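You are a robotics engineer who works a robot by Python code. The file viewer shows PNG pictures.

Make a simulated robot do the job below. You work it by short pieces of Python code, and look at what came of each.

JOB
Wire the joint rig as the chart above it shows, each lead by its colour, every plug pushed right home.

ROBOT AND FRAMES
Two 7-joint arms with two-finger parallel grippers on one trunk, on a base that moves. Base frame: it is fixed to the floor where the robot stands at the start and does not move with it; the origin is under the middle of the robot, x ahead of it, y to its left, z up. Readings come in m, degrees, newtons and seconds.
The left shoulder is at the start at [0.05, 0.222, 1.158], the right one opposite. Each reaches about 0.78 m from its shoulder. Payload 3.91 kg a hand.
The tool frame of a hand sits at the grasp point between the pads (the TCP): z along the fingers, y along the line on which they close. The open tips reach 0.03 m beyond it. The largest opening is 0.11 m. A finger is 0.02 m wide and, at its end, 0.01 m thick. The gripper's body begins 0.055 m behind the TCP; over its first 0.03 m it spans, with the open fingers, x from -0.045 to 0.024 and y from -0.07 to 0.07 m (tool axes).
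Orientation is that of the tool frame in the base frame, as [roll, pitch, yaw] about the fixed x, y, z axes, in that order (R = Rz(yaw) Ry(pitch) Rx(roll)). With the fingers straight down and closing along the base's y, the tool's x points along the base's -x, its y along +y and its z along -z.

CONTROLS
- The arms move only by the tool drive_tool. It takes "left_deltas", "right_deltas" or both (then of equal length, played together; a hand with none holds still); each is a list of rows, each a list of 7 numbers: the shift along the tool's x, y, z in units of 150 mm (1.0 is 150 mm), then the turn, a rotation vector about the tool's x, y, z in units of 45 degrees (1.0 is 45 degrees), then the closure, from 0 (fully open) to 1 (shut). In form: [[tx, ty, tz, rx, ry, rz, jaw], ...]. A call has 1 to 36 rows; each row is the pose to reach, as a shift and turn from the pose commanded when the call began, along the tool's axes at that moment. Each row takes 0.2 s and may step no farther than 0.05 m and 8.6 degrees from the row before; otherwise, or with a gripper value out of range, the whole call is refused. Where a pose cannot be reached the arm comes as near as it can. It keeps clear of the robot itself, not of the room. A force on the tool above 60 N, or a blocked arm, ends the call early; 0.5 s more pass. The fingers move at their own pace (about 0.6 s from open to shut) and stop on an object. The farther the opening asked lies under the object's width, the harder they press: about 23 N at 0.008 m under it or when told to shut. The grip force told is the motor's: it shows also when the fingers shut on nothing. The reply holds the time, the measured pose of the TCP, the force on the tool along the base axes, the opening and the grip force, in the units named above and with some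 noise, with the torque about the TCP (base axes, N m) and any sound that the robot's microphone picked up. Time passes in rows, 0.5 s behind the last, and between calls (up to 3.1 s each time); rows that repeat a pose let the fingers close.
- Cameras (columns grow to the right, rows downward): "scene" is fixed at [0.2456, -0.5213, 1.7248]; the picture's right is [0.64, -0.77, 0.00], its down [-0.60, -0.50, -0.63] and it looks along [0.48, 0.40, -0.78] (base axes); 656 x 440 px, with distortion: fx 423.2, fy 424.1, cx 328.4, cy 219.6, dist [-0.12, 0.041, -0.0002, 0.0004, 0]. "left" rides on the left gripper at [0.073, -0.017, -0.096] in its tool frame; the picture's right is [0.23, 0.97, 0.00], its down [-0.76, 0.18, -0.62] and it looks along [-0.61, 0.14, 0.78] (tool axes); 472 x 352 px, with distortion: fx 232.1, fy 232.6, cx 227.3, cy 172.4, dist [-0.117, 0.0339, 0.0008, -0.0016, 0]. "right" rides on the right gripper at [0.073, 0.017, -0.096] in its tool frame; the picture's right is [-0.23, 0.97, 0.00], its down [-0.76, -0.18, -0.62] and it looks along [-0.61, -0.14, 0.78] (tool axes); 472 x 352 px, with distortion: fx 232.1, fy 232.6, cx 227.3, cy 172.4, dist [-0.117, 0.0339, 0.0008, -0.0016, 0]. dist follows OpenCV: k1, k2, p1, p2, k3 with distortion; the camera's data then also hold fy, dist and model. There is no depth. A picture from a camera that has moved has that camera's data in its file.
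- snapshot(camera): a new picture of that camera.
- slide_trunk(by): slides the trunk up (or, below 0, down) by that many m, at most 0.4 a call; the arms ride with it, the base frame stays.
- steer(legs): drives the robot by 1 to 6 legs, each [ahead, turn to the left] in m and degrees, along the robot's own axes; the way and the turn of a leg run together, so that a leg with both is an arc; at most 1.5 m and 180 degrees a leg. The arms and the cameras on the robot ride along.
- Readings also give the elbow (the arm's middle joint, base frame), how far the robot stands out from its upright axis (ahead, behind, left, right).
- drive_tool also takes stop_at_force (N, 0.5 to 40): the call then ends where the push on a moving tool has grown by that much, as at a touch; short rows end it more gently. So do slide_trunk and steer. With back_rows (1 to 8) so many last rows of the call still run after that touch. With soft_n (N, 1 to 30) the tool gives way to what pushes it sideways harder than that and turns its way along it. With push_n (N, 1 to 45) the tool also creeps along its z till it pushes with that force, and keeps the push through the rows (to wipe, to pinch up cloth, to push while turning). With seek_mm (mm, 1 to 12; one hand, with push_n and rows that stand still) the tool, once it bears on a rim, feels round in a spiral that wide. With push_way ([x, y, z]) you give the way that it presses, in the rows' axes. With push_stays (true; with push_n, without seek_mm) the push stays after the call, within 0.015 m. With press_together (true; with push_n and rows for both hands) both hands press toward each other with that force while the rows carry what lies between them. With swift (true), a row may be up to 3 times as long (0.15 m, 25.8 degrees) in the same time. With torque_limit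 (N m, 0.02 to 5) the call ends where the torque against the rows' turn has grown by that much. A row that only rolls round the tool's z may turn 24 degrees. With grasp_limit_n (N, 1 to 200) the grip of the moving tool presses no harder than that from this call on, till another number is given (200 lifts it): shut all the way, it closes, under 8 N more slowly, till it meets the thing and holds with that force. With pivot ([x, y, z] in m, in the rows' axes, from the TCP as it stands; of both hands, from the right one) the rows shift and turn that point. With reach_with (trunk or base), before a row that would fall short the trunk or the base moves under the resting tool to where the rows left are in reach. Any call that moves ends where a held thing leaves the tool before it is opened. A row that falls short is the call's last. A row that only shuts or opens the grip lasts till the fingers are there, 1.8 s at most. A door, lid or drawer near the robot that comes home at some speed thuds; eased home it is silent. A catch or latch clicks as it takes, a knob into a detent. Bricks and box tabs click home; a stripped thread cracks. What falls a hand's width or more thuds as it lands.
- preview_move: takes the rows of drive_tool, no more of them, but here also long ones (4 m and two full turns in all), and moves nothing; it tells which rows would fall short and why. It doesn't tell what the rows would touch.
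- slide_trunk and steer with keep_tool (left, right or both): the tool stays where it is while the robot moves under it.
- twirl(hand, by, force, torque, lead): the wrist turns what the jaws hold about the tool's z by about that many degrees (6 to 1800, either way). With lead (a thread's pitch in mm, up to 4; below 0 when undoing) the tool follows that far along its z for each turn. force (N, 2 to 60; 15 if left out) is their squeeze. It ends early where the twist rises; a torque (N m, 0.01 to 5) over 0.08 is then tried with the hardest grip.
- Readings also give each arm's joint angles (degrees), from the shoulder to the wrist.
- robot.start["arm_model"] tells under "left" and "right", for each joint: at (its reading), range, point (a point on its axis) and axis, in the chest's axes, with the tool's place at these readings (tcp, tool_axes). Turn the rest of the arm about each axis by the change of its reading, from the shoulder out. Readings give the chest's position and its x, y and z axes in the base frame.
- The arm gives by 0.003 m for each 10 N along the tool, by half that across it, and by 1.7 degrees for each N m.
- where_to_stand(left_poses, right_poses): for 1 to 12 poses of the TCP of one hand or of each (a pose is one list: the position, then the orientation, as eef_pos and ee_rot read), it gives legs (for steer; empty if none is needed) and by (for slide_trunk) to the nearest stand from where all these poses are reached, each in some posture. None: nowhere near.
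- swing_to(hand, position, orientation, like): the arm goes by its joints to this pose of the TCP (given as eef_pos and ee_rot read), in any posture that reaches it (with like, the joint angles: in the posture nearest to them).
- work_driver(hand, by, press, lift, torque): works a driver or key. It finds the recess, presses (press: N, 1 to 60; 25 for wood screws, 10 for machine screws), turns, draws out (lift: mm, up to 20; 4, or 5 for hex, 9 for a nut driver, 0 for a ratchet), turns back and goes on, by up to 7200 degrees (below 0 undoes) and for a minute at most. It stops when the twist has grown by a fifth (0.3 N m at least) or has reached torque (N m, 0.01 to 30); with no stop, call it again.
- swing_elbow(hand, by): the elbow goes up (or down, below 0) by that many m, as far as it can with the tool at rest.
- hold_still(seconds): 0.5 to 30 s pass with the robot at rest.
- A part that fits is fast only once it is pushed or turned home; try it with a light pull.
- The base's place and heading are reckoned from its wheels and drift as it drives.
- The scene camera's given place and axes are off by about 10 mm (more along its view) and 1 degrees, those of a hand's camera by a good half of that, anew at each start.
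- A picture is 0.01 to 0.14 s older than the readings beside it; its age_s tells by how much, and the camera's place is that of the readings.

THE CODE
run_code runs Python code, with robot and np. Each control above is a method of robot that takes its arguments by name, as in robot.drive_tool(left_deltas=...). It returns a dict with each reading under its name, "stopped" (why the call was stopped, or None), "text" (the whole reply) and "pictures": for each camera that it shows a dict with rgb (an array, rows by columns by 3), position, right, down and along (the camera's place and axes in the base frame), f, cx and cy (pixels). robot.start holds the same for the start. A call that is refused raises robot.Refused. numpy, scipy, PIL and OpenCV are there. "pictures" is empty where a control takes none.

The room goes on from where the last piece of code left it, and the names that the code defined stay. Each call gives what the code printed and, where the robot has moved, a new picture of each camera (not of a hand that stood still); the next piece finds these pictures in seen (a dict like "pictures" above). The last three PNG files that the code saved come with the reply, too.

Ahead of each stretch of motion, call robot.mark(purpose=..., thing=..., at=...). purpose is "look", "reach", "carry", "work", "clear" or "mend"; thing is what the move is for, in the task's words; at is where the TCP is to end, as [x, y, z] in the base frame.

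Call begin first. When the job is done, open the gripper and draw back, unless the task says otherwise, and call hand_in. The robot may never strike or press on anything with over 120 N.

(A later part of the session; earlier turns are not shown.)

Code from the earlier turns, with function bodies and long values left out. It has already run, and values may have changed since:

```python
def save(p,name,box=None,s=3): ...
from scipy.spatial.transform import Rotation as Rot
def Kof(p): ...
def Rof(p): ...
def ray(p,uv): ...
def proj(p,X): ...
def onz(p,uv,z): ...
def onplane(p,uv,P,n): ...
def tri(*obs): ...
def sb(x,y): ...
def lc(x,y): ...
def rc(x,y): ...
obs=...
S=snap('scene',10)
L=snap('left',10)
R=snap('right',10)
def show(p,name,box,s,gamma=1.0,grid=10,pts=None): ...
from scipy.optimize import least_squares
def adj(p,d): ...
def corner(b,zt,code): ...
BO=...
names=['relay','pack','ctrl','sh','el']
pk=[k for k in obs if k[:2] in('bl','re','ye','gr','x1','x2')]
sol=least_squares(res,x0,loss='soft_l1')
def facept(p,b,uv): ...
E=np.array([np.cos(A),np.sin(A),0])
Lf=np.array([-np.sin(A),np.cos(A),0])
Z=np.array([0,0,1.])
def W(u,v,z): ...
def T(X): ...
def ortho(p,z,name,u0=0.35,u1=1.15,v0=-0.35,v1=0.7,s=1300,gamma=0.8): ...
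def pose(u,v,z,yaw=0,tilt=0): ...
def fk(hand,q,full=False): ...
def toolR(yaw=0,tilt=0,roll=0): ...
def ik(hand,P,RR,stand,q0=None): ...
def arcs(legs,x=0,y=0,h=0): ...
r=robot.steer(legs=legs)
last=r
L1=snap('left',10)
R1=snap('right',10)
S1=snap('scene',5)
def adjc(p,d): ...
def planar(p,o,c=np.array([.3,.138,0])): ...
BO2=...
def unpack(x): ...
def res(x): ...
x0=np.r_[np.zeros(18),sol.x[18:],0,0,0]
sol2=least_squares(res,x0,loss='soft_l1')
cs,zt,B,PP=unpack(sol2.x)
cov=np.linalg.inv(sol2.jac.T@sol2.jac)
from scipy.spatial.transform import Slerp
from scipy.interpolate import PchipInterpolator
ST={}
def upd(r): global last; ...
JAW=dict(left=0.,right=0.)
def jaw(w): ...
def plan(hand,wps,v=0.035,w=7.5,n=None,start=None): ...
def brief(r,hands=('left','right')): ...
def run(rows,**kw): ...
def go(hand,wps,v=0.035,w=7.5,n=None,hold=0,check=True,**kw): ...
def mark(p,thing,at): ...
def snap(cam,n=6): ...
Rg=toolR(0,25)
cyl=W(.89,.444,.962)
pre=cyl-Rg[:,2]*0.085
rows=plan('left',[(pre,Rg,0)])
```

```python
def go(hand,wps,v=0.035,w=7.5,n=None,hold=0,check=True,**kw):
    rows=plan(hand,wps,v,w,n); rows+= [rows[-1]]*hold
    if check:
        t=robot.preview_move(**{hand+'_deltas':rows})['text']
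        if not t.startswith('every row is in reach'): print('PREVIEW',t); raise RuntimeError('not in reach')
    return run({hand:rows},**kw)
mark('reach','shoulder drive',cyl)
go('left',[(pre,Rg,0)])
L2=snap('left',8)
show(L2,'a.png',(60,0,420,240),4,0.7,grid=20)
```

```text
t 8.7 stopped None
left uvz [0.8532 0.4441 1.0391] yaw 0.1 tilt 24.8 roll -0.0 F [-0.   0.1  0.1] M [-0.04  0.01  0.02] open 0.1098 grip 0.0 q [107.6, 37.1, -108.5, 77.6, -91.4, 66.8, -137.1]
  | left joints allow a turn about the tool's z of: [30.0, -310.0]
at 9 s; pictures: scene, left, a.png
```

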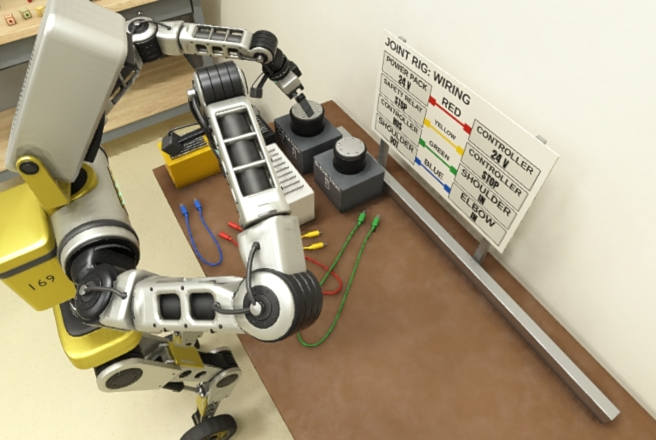

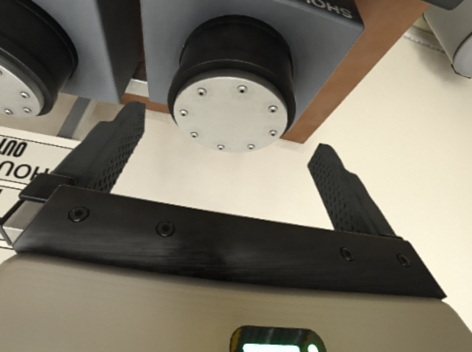

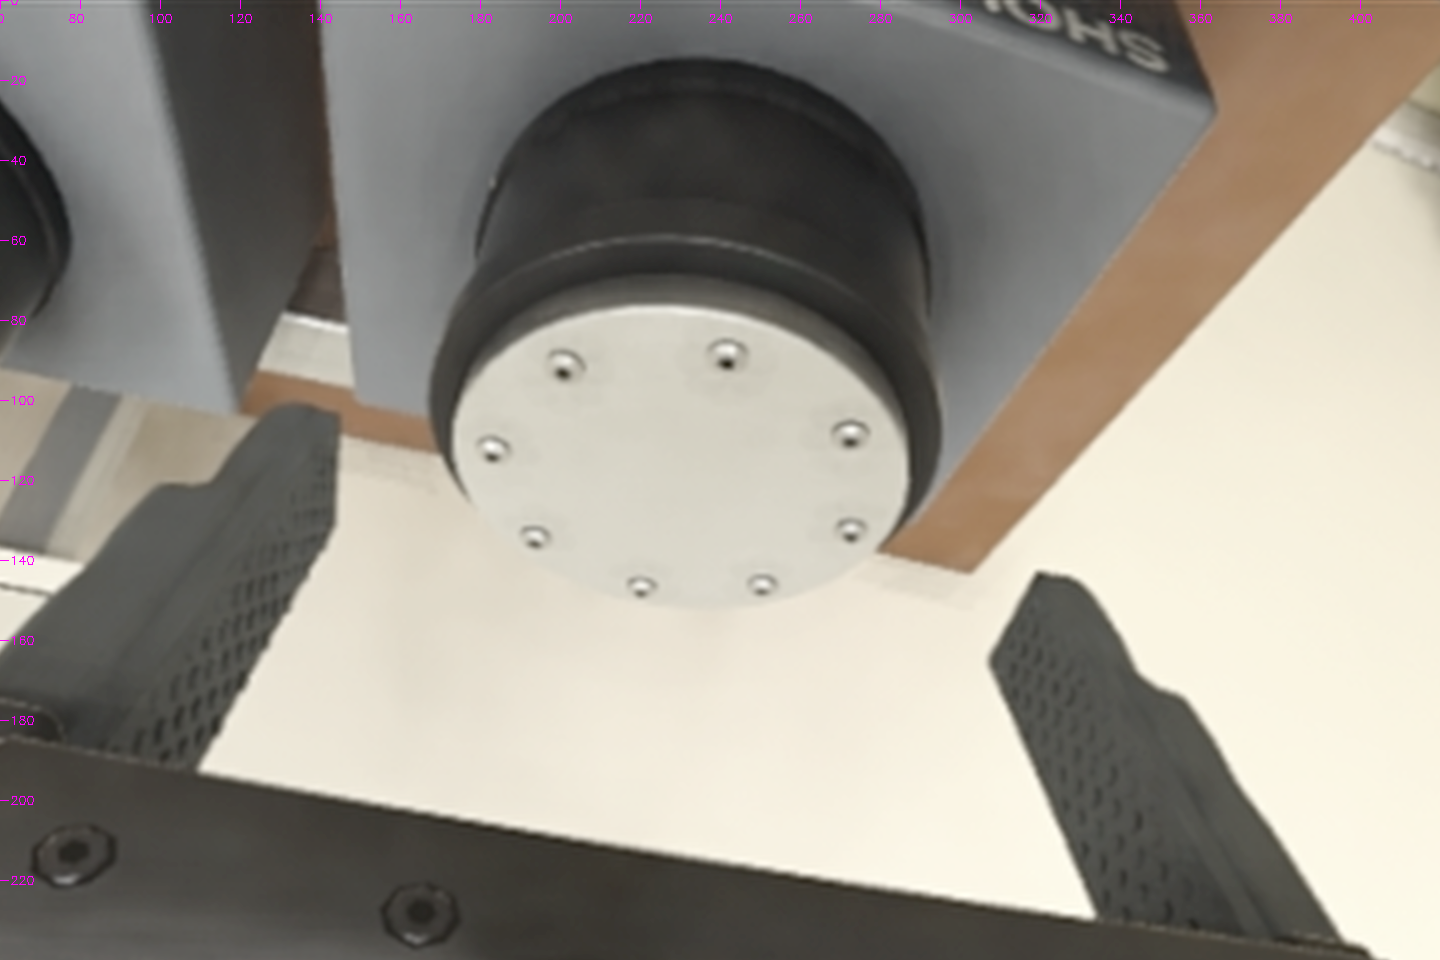

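```python
def px(x0,y0,s): return lambda x,y:(x0+x/s,y0+y/s)
f1=px(120,90,7);f2=px(60,0,4)
bolts=[dict(L1=f1(*a),L2=f2(*b)) for a,b in zip([(1068,685),(963,696),(898,757),(906,826),(984,860),(1080,850),(1147,798),(1144,728)],[(727,355),(564,366),(492,449),(535,537),(641,587),(762,585),(851,531),(850,434)])]
BO3=BO2+[('L2','sh','tfl',f2(1217,105)),('L2','sh','tbr',f2(355,400)),('L2','el','tbl',f2(236,417))]
tc=dict(S=(331.5,99.7),L1=(294.6,218.6),L2=f2(972,573))
def toolcam(p,h):
    P,Rm=ST[h]['p'],ST[h]['R']; q=dict(p); q['position']=Rm.T@(p['position']-P)
    for k in('right','down','along'): q[k]=Rm.T@p[k]
    return q
TL=toolcam(L2,'left'); print({k:TL[k] for k in('position','right','down','along')})
TR=toolcam(R1,'right'); print({k:TR[k] for k in('position','right','down','along')})
fobs=[(144.5,103.5),(143.8,130.5),(319.5,143.3),(307.5,165.5)]
print(proj(TL,[[.01,-.055,.03],[-.01,-.055,.03],[.01,.055,.03],[-.01,.055,.03]]))
for uv,y in zip(fobs,[-.055,-.055,.055,.055]): print(onplane(TL,uv,[0,y,0],np.array([0,1,0])),onz(TL,uv,0.03))
def unpack(x):
    o=x[-10:-7]
    cs=dict(S=adjc(planar(S,o),x[:6]),L=adjc(planar(L,o),x[6:12]),R=adjc(planar(R,o),x[12:18]),L1=adjc(L1,x[6:12]),R1=adjc(R1,x[12:18]),L2=adjc(L2,x[6:12]))
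    return cs,x[18],dict(zip(names,x[19:49].reshape(5,6))),x[49:-10].reshape(-1,2)
def res(x):
    cs,zt,B,PP=unpack(x); r=[]
    for c,b,code,uv in BO3: r+=list((proj(cs[c],corner(B[b],zt,code))[0]-uv)/0.7)
    for k,xy in zip(pk,PP):
        for c,uv in obs[k].items(): r+=list((proj(cs[c],[*xy,zt+0.005])[0]-uv)/0.7)
    cx,cy,cz,cr,ca,tx,ty=x[-7:]
    for i,o in enumerate(bolts):
        for c,uv in o.items(): r+=list((proj(cs[c],[cx+cr*np.cos(ca+i*np.pi/4),cy+cr*np.sin(ca+i*np.pi/4),cz])[0]-uv)/0.4)
    for c,uv in tc.items(): r+=list((proj(cs[c],[tx,ty,zt])[0]-uv)/0.6)
    r+=list(x[:3]/0.008)+list(x[3:6]/0.012)
    for i in(6,12): r+=list(x[i:i+3]/0.0035)+list(x[i+3:i+6]/0.006)
    r+=list(x[-10:-7]/[.01,.01,.02])
    return np.array(r)
sol3=least_squares(res,np.r_[sol2.x,0.9845,0.1371,.98,.035,2.6,1.23,.25],loss='soft_l1')
cs,zt,B,PP=unpack(sol3.x)
print(sol3.x[:18].reshape(3,6),sol3.x[-10:],zt,np.std(sol3.fun))
cov=np.linalg.inv(sol3.jac.T@sol3.jac);print('sd',np.sqrt(np.diag(cov))[:19])
for k,b in B.items(): print(k,T(corner(b,zt,'bfr')),T(corner(b,zt,'tbl')),b[3:],np.degrees(b[2]))
print('cyl',T(sol3.x[-7:-4]))
TLc=adjc(TL,sol3.x[6:12])
for uv,y in zip(fobs,[-.055,-.055,.055,.055]): print(onplane(TLc,uv,[0,y,0],np.array([0,1,0])),onz(TLc,uv,0.03))
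print('rail',T(onz(cs['L2'],f2(318,245),zt)),T(onz(cs['L2'],f2(310,318),zt+.037)),T(onz(cs['S'],(341,125.2),zt+.037)))
print('cyl sides',T(onz(cs['L2'],f2(429,400),sol3.x[-5]-.015)),T(onz(cs['L2'],f2(942,430),sol3.x[-5]-.015)))
```

```text
{'position': array([ 0.072 , -0.0181, -0.0952]), 'right': array([ 0.2282,  0.9736, -0.002 ]), 'down': array([-0.7607,  0.1769, -0.6245]), 'along': array([-0.6077,  0.144 ,  0.781 ])}
{'position': array([ 0.0741,  0.0173, -0.0952]), 'right': array([-0.2279,  0.9737,  0.0019]), 'down': array([-0.7622, -0.1772, -0.6227]), 'along': array([-0.6059, -0.1434,  0.7825])}
[[139.7409 107.009 ]
 [139.4068 136.6153]
 [315.767  144.2172]
 [302.9201 168.2786]]
[ 0.0081 -0.055   0.0398] [ 0.0127 -0.0523  0.03  ]
[-0.011  -0.055   0.0398] [-0.005  -0.0523  0.03  ]
[0.0129 0.055  0.0265] [0.0112 0.0571 0.03  ]
[-0.0048  0.055   0.0265] [-0.007   0.0571  0.03  ]
[[ 0.0026 -0.001  -0.005  -0.0108  0.0132 -0.0096]
 [-0.002  -0.0025 -0.0014 -0.0019  0.0083 -0.0096]
 [ 0.0044 -0.0025  0.0097  0.0021 -0.0008 -0.0031]] [ 0.0047  0.0033 -0.0084  0.981   0.1392  0.9794  0.0357  2.8188  1.234   0.2493] 0.8206108553882344 0.6765281072960222
sd [0.0057 0.0055 0.0054 0.0043 0.0048 0.0041 0.0036 0.0029 0.0018 0.0028 0.0026 0.0036 0.0039 0.0033 0.0028 0.0038 0.0037 0.0035 0.0041]
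relay [0.4784 0.5073 0.8206] [0.6162 0.6155 0.9147] [0.108  0.138  0.0941] -18.52996534818498
pack [0.6527 0.4678 0.8206] [0.7876 0.574  0.9163] [0.1052 0.1357 0.0957] -18.194204381488053
ctrl [0.6257 0.2053 0.8206] [0.7649 0.4225 0.9265] [0.2184 0.1373 0.1059] -19.078217920179128
sh [0.8181 0.361  0.8206] [0.9551 0.5276 0.9141] [0.1659 0.1376 0.0935] -18.356661344326994
el [0.8337 0.1781 0.8206] [0.9738 0.3245 0.9145] [0.1478 0.1386 0.0939] -19.184370978393716
cyl [0.8854 0.4448 0.9794]
[ 0.0127 -0.055   0.0339] [ 0.0145 -0.054   0.03  ]
[-0.0061 -0.055   0.0347] [-0.0032 -0.0538  0.03  ]
[0.0145 0.055  0.0297] [0.0144 0.0552 0.03  ]
[-0.0034  0.055   0.0293] [-0.0039  0.0554  0.03  ]
rail [0.9866 0.3206 0.8206] [0.9855 0.3288 0.8576] [1.0157 0.4553 0.8576]
cyl sides [0.8927 0.3938 0.9644] [0.8678 0.4922 0.9644]
at 9 s; pictures: none, as the robot has not moved
```

```python
cc=sol3.x[-7:-4]
for uv in (f2(429,400),f2(942,430),f2(477,250),f2(931,270)):
    o,d=ray(cs['L2'],uv); n=np.cross(d,Z); n/=np.linalg.norm(n); t=((cc-o)[:2]@d[:2])/(d[:2]@d[:2]); print((cc-o)@n,(o+t*d)[2])
for i in range(3):
    p=robot.snapshot(camera='left')['pictures']['left'];print(p['position'],p['along'],p['age_s'])
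print(last['pictures']['left']['position'],last['left_eef_pos'],last['left_ee_rot'])
```

```text
-0.04860494771750875 0.9792714046367321
0.04996210162446758 0.9718809654914577
-0.04856113564894668 0.9377707661276125
0.050177793067823676 0.927197574019922
[0.8447 0.165  1.0953] [ 0.8795 -0.1424 -0.4541] 0.046
[0.8447 0.165  1.0953] [ 0.8795 -0.1424 -0.4541] 0.046
[0.8447 0.165  1.0953] [ 0.8795 -0.1424 -0.4541] 0.046
Traceback (most recent call last):
  File "code16", line 7, in <module>
    print(last['pictures']['left']['position'],last['left_eef_pos'],last['left_ee_rot'])
          ~~~~~~~~~~~~~~~~^^^^^^^^
KeyError: 'left'
at 9 s; pictures: none, as the robot has not moved
```

```python
cyl=W(.8854,.4445,.958)
go('left',[(cyl,Rg,0)],v=0.025)
r=run({'left':[[0,0,0,0,0,0,jaw(0.085)]]})
```

```text
t 10.3 stopped None
left uvz [0.8865 0.4437 0.9577] yaw 0.1 tilt 24.8 roll -0.0 F [ 0.6 -0.6  0.6] M [ 0.01 -0.01  0.  ] open 0.1098 grip 0.1 q [98.4, 31.6, -111.3, 66.8, -92.5, 57.5, -140.1]
  | left joints allow a turn about the tool's z of: [30.0, -310.0]
t 10.8 stopped None
left uvz [0.8866 0.4433 0.9575] yaw -0.3 tilt 25.2 roll -0.2 F [-0.6 -1.   0.2] M [ 0.02  0.01 -0.09] open 0.1016 grip 23.2 q [98.3, 31.9, -111.2, 67.1, -92.6, 56.9, -140.5]
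  | left joints allow a turn about the tool's z of: [30.0, -310.0]
at 11 s; pictures: scene, left
```

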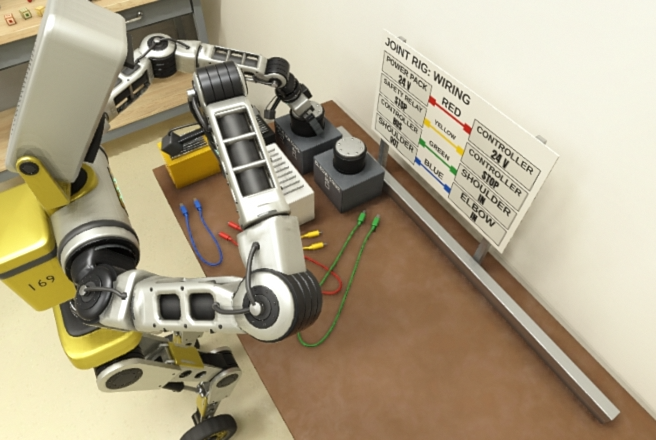

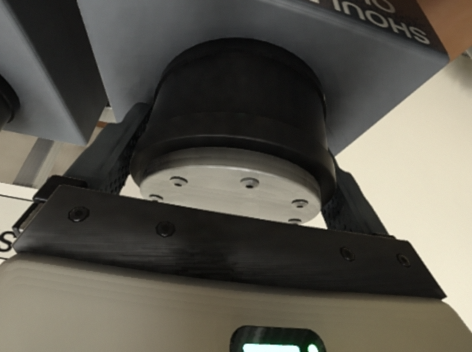

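```python
L3=snap('left',6)
d=W(.030,-.026,0)
mark('carry','shoulder drive',cyl+d)
ST['left']['p']=cyl; ST['left']['R']=Rg
r=go('left',[(cyl+d,Rg)],v=0.006,hold=2,stop_at_force=25)
L4=snap('left',6)
```

```text
t 12.4 stopped stopped in row 5 (left hand): the force on the tool changed by as much as was asked; the commanded pose now lies on the row's line, as far along as the tool got
left uvz [0.8933 0.4447 0.9573] yaw 1.1 tilt 24.5 roll 0.2 F [2.5 1.3 1.1] M [-0.07  0.02  0.04] open 0.1018 grip 23.4 q [97.7, 29.9, -110.8, 63.5, -91.9, 58.2, -140.9]
  | left joints allow a turn about the tool's z of: [30.0, -310.0]
  | stopped in row 5 (left hand): the force on the tool changed by as much as was asked; the commanded pose now lies on the row's line, as far along as the tool got
at 12 s; pictures: scene, left
```

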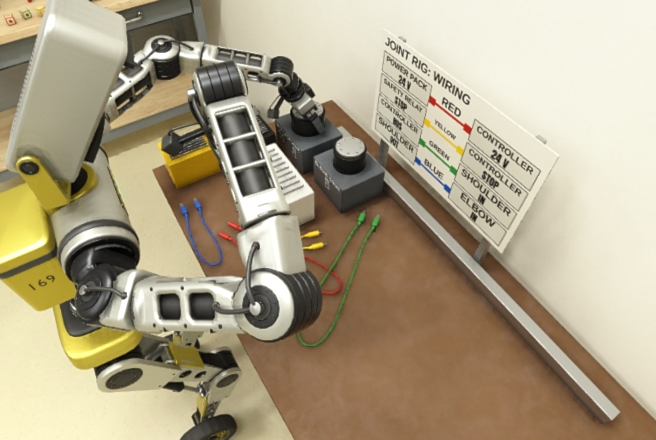

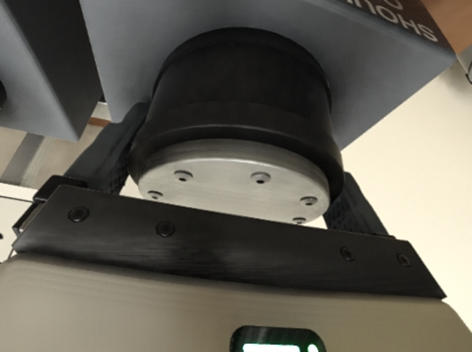

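```python
dL=sol3.x[6:12]; dR=sol3.x[12:18]; dS=sol3.x[:6]
def cl(p): return adjc(p,dL)
def cr(p): return adjc(p,dR)
def boxpts(b): return np.array([corner(B[b],zt,c) for c in('tfl','tfr','tbl','tbr','bfl','bfr','bbl','bbr')])
cx,cy,cz,crr,ca=sol3.x[-7:-2]
bp=np.array([[cx+crr*np.cos(ca+i*np.pi/4),cy+crr*np.sin(ca+i*np.pi/4),cz] for i in range(8)])
for p,n in((L3,'a.png'),(L4,'b.png')):
    show(p,n,(40,0,472,240),3.4,0.65,grid=20,pts=proj(cl(p),np.vstack([boxpts('sh')[:4],boxpts('el')[2:3],bp])))
S2=snap('scene',6)
a=np.hstack([S1['rgb'][90:200,260:360],S2['rgb'][90:200,260:360]])
show(a,'c.png',(0,0,200,110),7,0.7,grid=0)
```

```text
at 12 s; pictures: a.png, b.png, c.png
```

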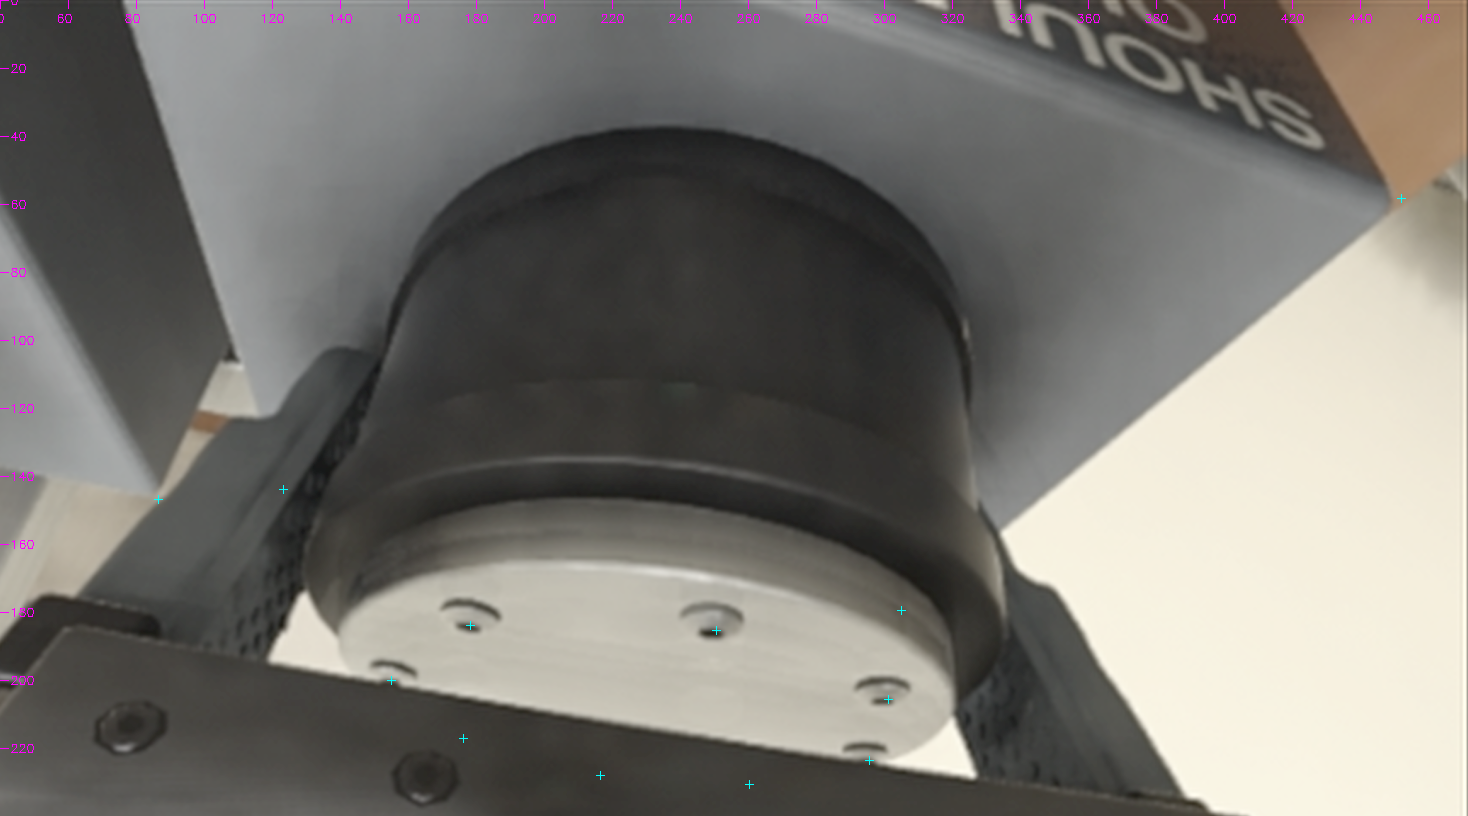

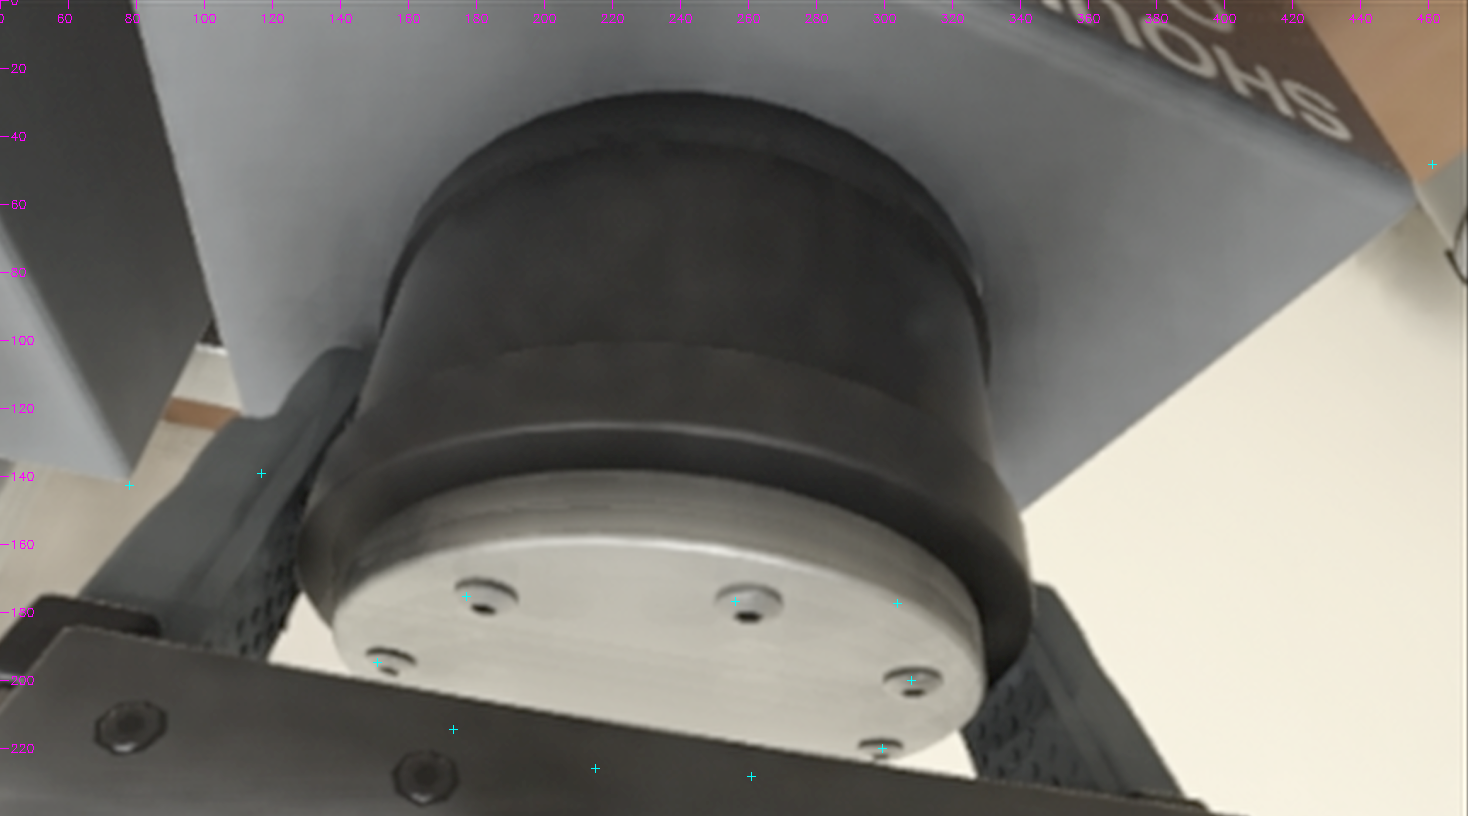

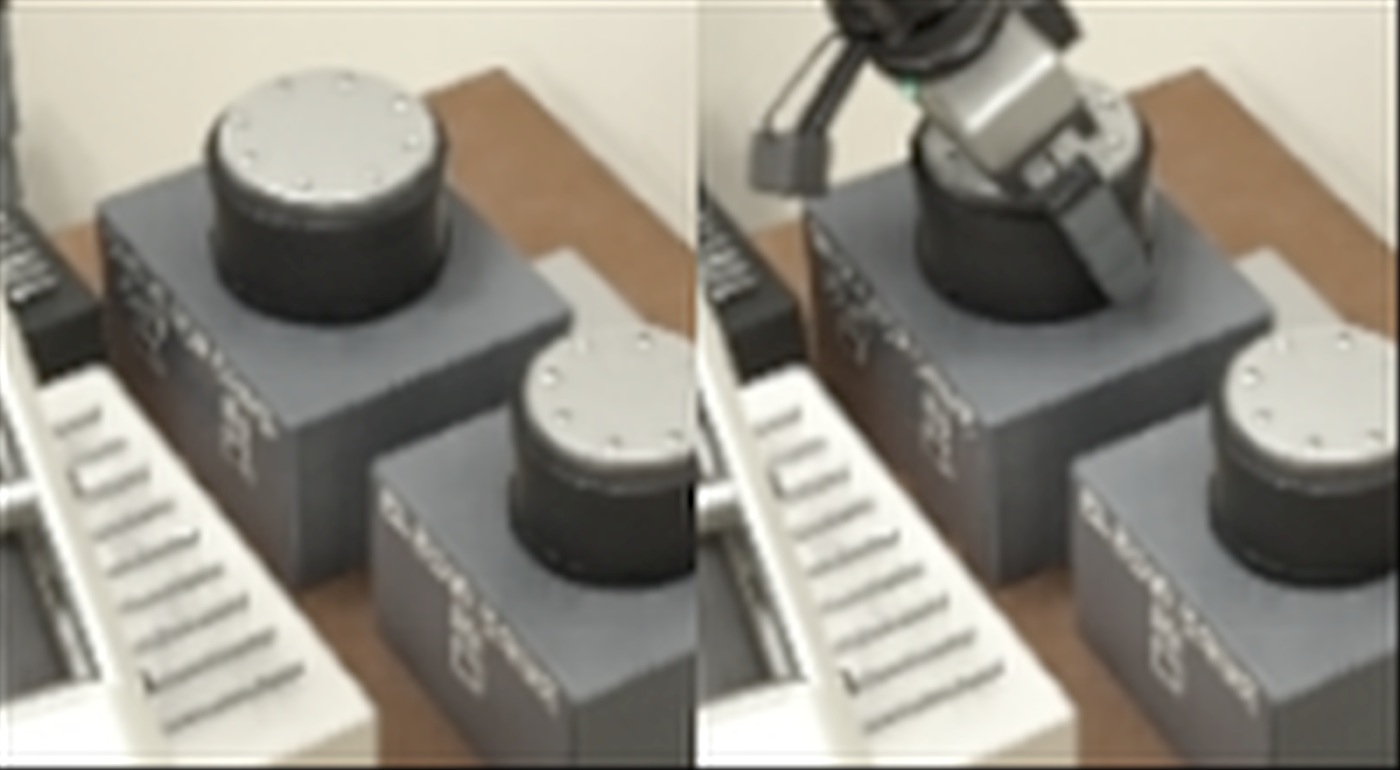

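```python
p_=ST['left']['p'].copy()
r=go('left',[(p_+0.010*Z,ST['left']['R'])],v=0.004,hold=2)
L5=snap('left',6)
show(L5,'a.png',(40,0,472,240),3.4,0.65,grid=20,pts=proj(cl(L5),np.vstack([boxpts('sh')[:4],boxpts('el')[2:3],bp])))
```

```text
t 13.9 stopped None
left uvz [0.8935 0.4446 0.9574] yaw 1.0 tilt 24.2 roll 0.3 F [  3.    0.8 -13.8] M [-0.06 -0.17  0.07] open 0.1018 grip 22.6 q [97.8, 29.9, -110.7, 63.5, -91.8, 58.5, -140.9]
  | left joints allow a turn about the tool's z of: [30.0, -310.0]
at 14 s; pictures: scene, a.png
```

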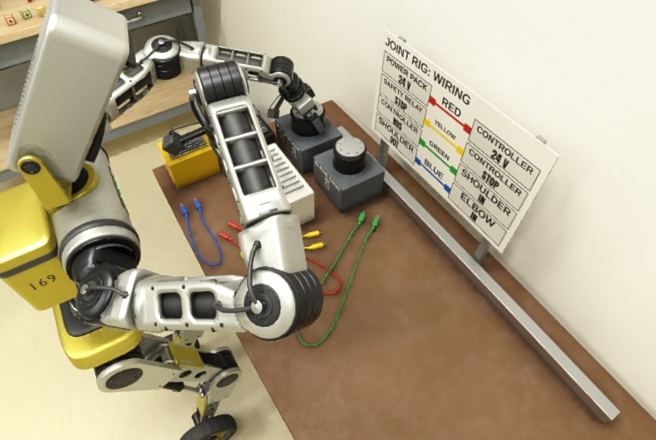

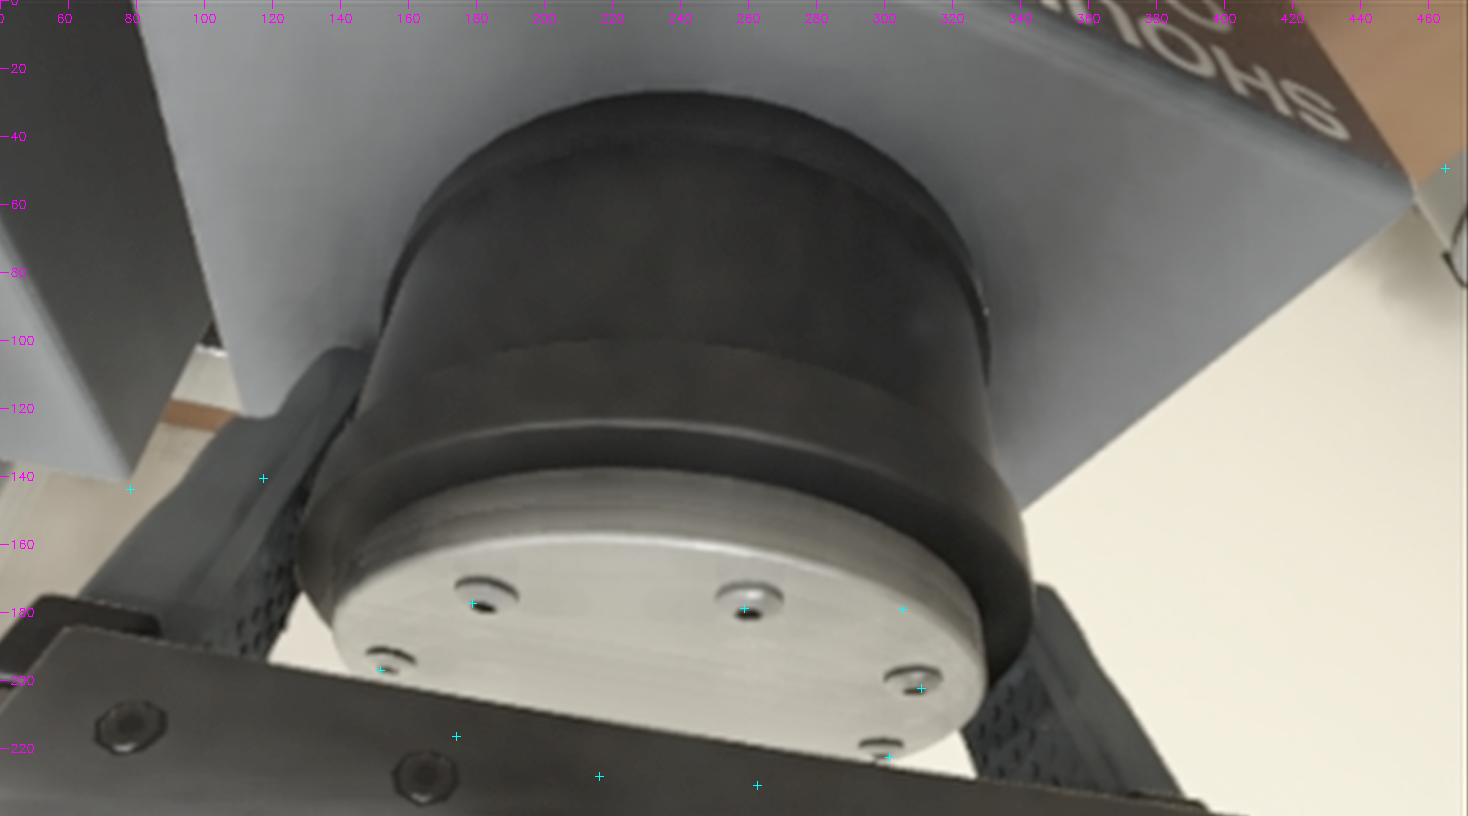

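```python
print(L4['position'],L5['position'],L4['along'],L5['along'])
Rc=ST['left']['R']
rows=[[*map(float,Rc.T@(Z*h)/0.15),0,0,0,JAW['left']] for h in(.003,.006,.008,.008,.008)]
r=run({'left':rows})
L6=snap('left',6);print(L6['position'],L6['along'])
show(L6,'a.png',(40,0,472,240),3.4,0.65,grid=20,pts=proj(cl(L6),np.vstack([boxpts('sh')[:4],boxpts('el')[2:3],bp])))
```

```text
[0.8819 0.152  1.015 ] [0.8827 0.1511 1.0144] [ 0.8793 -0.127  -0.459 ] [ 0.8761 -0.1276 -0.465 ]
t 15.0 stopped None
left uvz [0.8932 0.4436 0.9591] yaw 1.2 tilt 23.8 roll 0.2 F [  4.3   0.3 -22.4] M [-0.13 -0.06  0.07] open 0.1017 grip 23.2 q [98.0, 29.8, -110.6, 63.3, -91.4, 59.2, -141.1]
  | left joints allow a turn about the tool's z of: [30.0, -310.0]
[0.8838 0.1505 1.0165] [ 0.8733 -0.122  -0.4716]
at 15 s; pictures: scene, a.png
```

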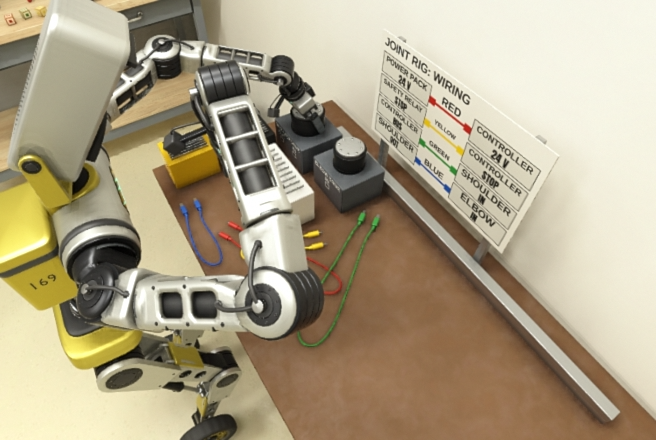

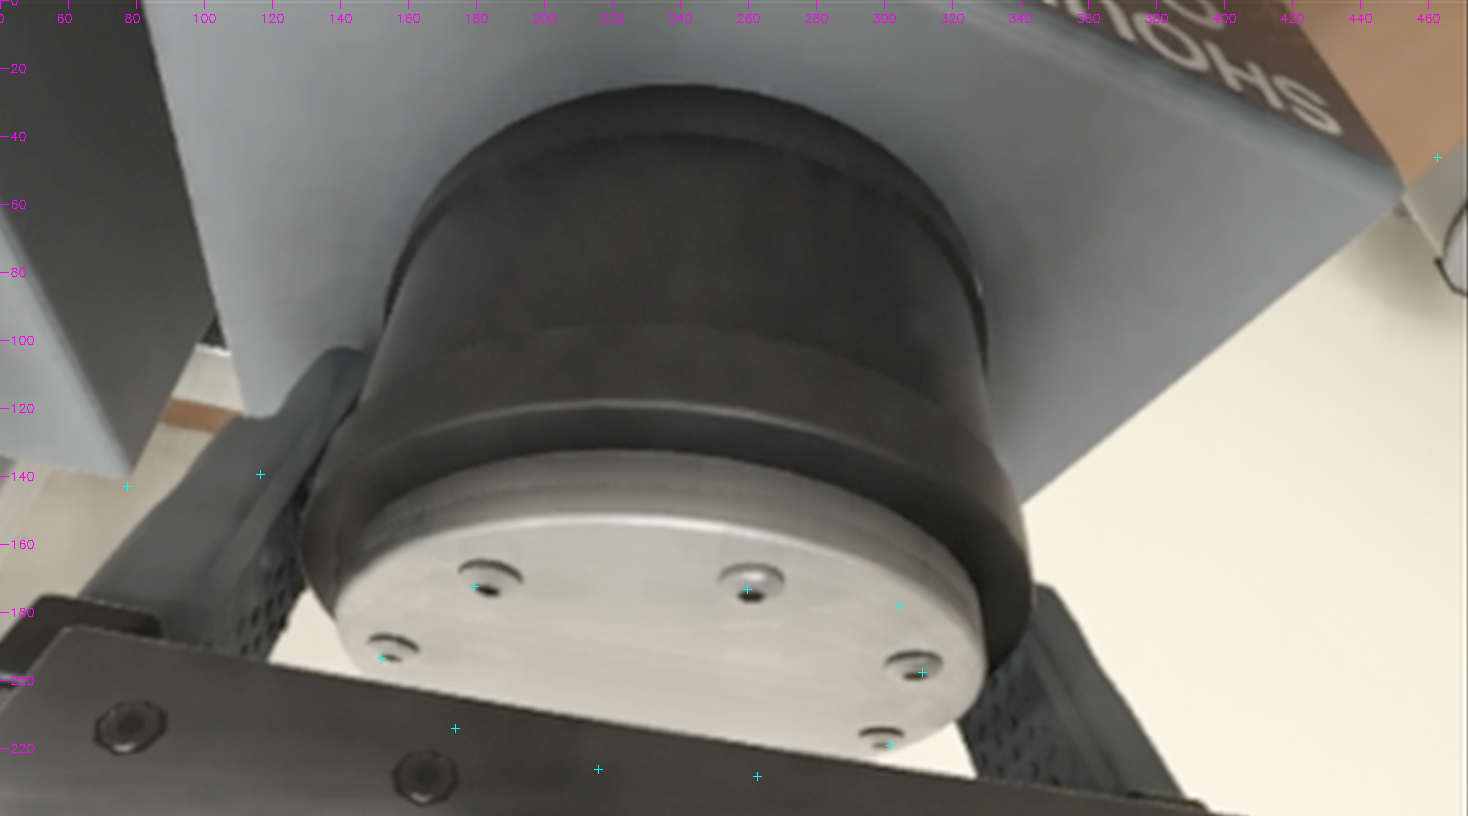

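```python
Rc=ST['left']['R']
tgt=W(.016,-.020,-.003)
rows=[[*map(float,Rc.T@(W(tgt@E*f,tgt@Lf*f,-.003*min(1,3*f)))/0.15),0,0,0,JAW['left']] for f in(.2,.4,.6,.8,1,1,1)]
r=run({'left':rows},stop_at_force=30)
L7=snap('left',6)
show(L7,'a.png',(40,0,472,240),3.4,0.65,grid=20,pts=proj(cl(L7),np.vstack([boxpts('sh')[:4],boxpts('el')[2:3],bp])))
```

```text
t 16.6 stopped None
left uvz [0.9078 0.4294 0.9621] yaw 0.9 tilt 23.5 roll 0.2 F [ -7.2  10.4 -16.4] M [-0.31 -0.03 -0.24] open 0.1013 grip 22.8 q [96.6, 24.9, -109.2, 56.0, -89.7, 60.4, -144.3]
  | left joints allow a turn about the tool's z of: [20.0, -310.0]
at 17 s; pictures: scene, left, a.png
```

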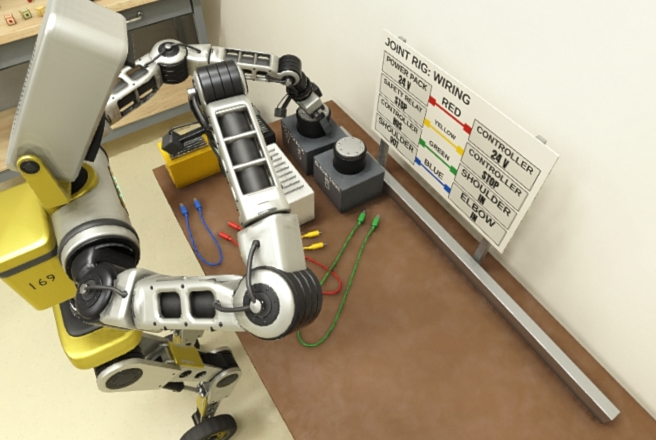

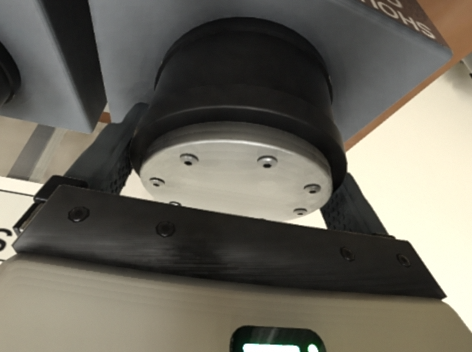

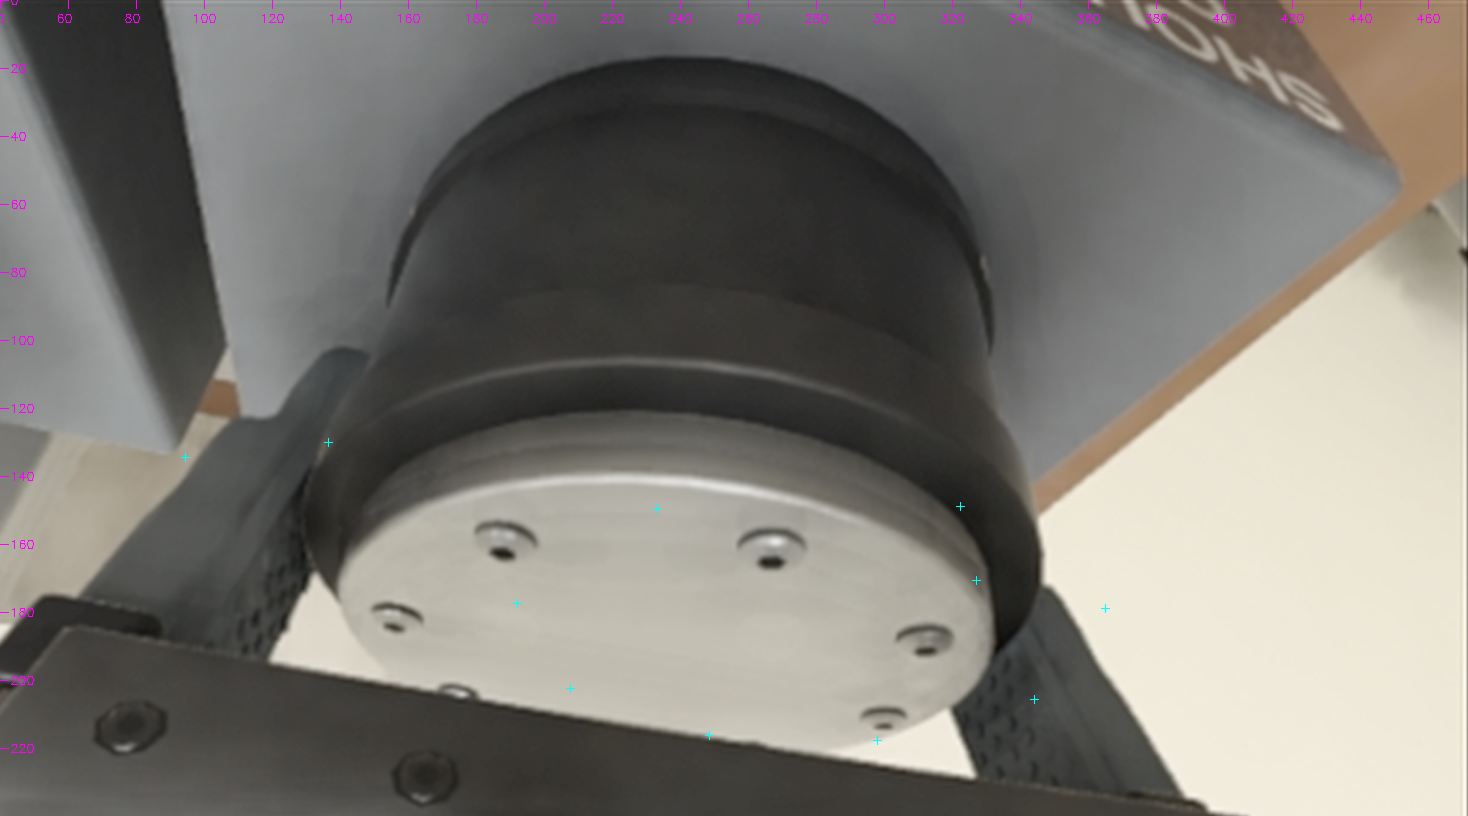

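```python
f=px(40,0,3.4)
bo={0:f(772,556),1:f(505,549),2:f(396,621),7:f(925,643),6:f(884,719)}
def mv(X,d,c): Rm=Rot.from_euler('z',d[2]).as_matrix(); return (X-c)@Rm.T+c+W(d[0],d[1],0)
def rs(d):
    X=mv(bp,d,cc); r=[proj(cl(L7),X[i])[0]-uv for i,uv in bo.items()]
    r.append(proj(cl(L7),mv(boxpts('sh')[:1],d,cc))[0]-f(1410,185)); return np.ravel(r)
s=least_squares(rs,[.01,-.01,0]);print(s.x,np.degrees(s.x[2]),s.fun.round(1),T(cc)+[s.x[0],s.x[1],0])
```

```text
[ 0.0138 -0.0142 -0.0523] -2.9986061368749364 [ 0.1 -0.9  0.7 -0.8  1.3  0.1  0.4 -0.5  0.7 -0.2 -3.2 -1.6] [0.8992 0.4306 0.9794]
at 17 s; pictures: none, as the robot has not moved
```

```python
Rc=ST['left']['R']
rows=[[*map(float,Rc.T@W(.019*f,-.011*f,0)/0.15),*map(float,Rc.T@Z*2.0*f/45),JAW['left']] for f in(.2,.45,.7,.9,1,1,1)]
r=run({'left':rows},stop_at_force=15)
L8=snap('left',6)
show(L8,'a.png',(40,0,472,240),3.4,0.65,grid=20)
```

```text
t 18.4 stopped None
left uvz [0.925  0.4185 0.9635] yaw 2.8 tilt 23.5 roll 0.0 F [ -9.3  12.2 -13.1] M [-0.45  0.09 -0.37] open 0.1003 grip 22.8 q [94.8, 19.1, -107.8, 46.0, -88.1, 61.5, -147.0]
  | left joints allow a turn about the tool's z of: [20.0, -320.0]
at 18 s; pictures: scene, left, a.png
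```

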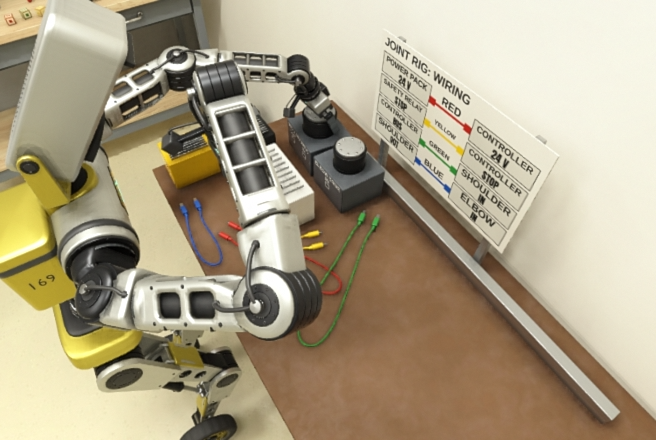

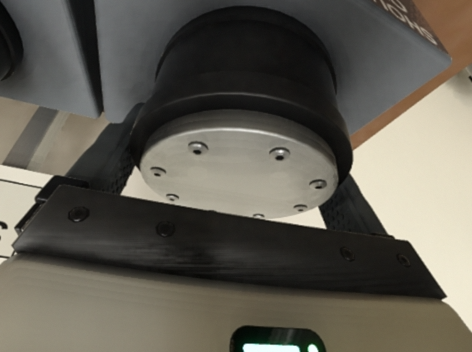

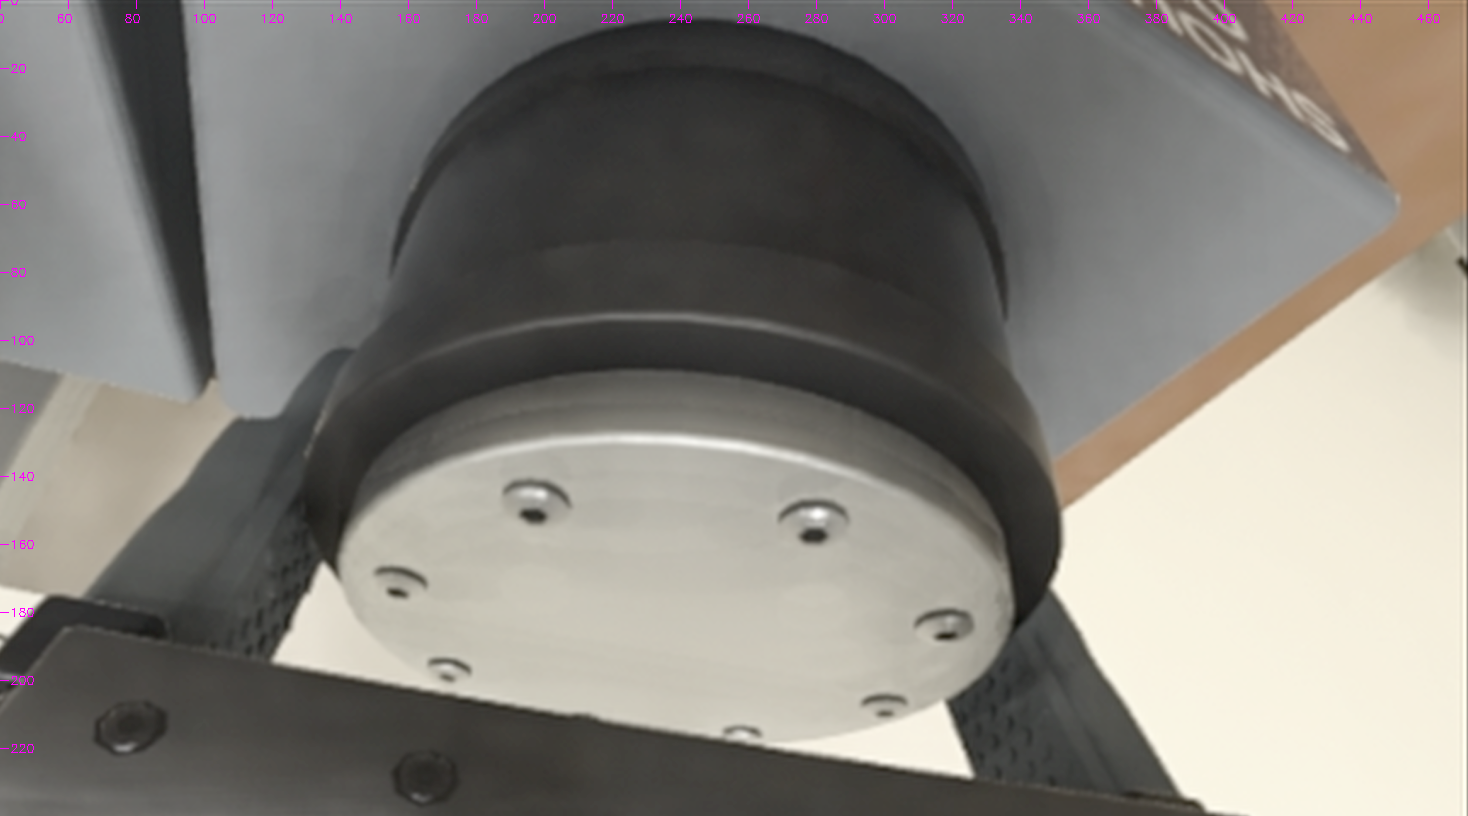

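```python
bo={0:f(814,526),1:f(535,505),2:f(399,585),3:f(448,672),7:f(945,628),6:f(885,708)}
def rs(d):
    X=mv(bp,d,cc); r=[proj(cl(L8),X[i])[0]-uv for i,uv in bo.items()]
    r.append(proj(cl(L8),mv(boxpts('sh')[:1],d,cc))[0]-f(1403,200)); return np.ravel(r)
s=least_squares(rs,[.01,-.01,0]);print(s.x,np.degrees(s.x[2]),s.fun.round(1),T(cc)+[s.x[0],s.x[1],0])
print([T(x) for x in mv(boxpts('sh')[:4],s.x,cc)])
print(proj(cl(L8),boxpts('el')[2:3]),f(195,401))
```

```text
[ 0.0274 -0.0262 -0.1096] -6.282280528040035 [ 0.3  0.2 -0.9  0.4 -1.   0.4 -0.4  0.3  1.   0.3  0.6  0.2  0.5  0.7] [0.9128 0.4186 0.9794]
[array([0.8542, 0.5077, 0.9141]), array([0.8367, 0.3427, 0.9141]), array([0.9911, 0.4933, 0.9141]), array([0.9736, 0.3282, 0.9141])]
[[100.082  118.9619]] (97.35294117647058, 117.94117647058823)
at 18 s; pictures: none, as the robot has not moved
```

```python
for uv in [(1038,573),(1080,582),(1140,675),(1185,697),(1340,940)]: print('R finger',onplane(TL,f2(*uv),[.012,0,0],np.array([1,0,0])))
for uv in [(338,414),(275,408),(212,483),(155,488),(0,655)]: print('L finger',onplane(TL,f2(*uv),[.012,0,0],np.array([1,0,0])))
print('far edge',[onplane(TL,f2(*uv),[0,.055,0],np.array([0,1,0])) for uv in[(990,662),(1045,790),(1100,915)]])
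Rc=ST['left']['R']; p_=ST['left']['p'].copy()
up=p_-Rc[:,2]*0.075
mark('clear','shoulder drive',up)
rel=W(-.004,.005,-.008); x=list(map(float,Rc.T@rel/0.15))
rows=[x+[0,0,0,JAW['left']],x+[0,0,0,0.],x+[0,0,0,0.]]
r=run({'left':rows})
```

```text
R finger [0.012  0.0562 0.0285]
R finger [0.012  0.0639 0.0288]
R finger [0.012  0.064  0.0045]
R finger [0.012  0.07   0.0013]
R finger [ 0.012   0.0695 -0.0398]
L finger [ 0.012  -0.0527  0.0315]
L finger [ 0.012  -0.0612  0.0296]
L finger [ 0.012  -0.0609  0.006 ]
L finger [ 0.012  -0.0664  0.0024]
L finger [ 0.012  -0.0664 -0.0307]
far edge [array([-0.0048,  0.055 ,  0.0265]), array([-0.0051,  0.055 , -0.0033]), array([-0.0048,  0.055 , -0.0256])]
t 19.2 stopped None
left uvz [0.9225 0.4182 0.9645] yaw 3.1 tilt 24.2 roll -0.0 F [ 0.3 -0.1  0. ] M [ 0.03 -0.02  0.02] open 0.11 grip 0.0 q [95.3, 20.2, -108.4, 48.6, -89.1, 60.6, -144.7]
  | left joints allow a turn about the tool's z of: [20.0, -310.0]
at 19 s; pictures: scene, left
```

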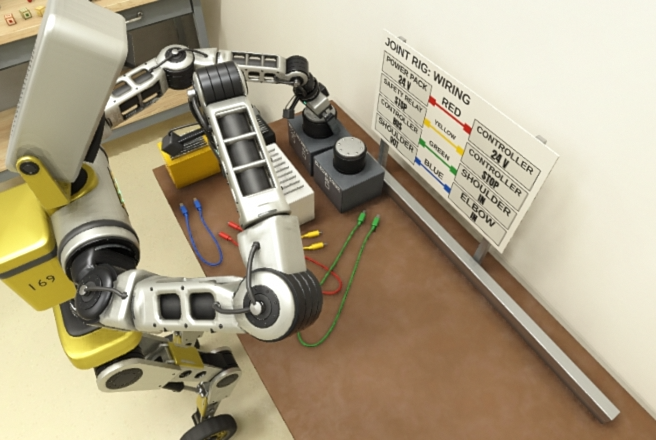

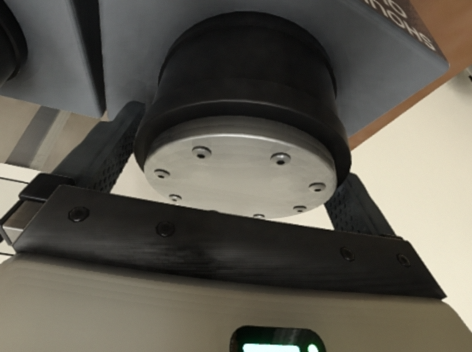

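```python
p_=ST['left']['p'].copy(); Rc=ST['left']['R']
Rp=toolR(0,-6)
mark('reach','power pack',W(.808,.525,.885))
go('left',[(p_-Rc[:,2]*0.07,Rc,0),(W(.85,.48,1.04),toolR(0,10),0.4),(W(.81,.525,1.0),Rp,1.0)],v=0.03)
L9=snap('left',8)
show(L9,'a.png',(0,0,472,240),3.2,0.65,grid=20,pts=proj(cl(L9),np.vstack([boxpts('pack'),mv(boxpts('sh'),s.x,cc),boxpts('ctrl')[:4]])))
```

```text
t 21.7 stopped None
left uvz [0.8119 0.5241 0.9996] yaw -0.2 tilt -6.0 roll 0.2 F [ 0.  -0.4  0.4] M [ 0.01  0.04 -0.02] open 0.0 grip 18.0 q [100.6, 34.5, -106.5, 53.5, -75.1, 92.7, -161.7]
  | left joints allow a turn about the tool's z of: [10.0, -340.0]
at 22 s; pictures: scene, left, a.png
```

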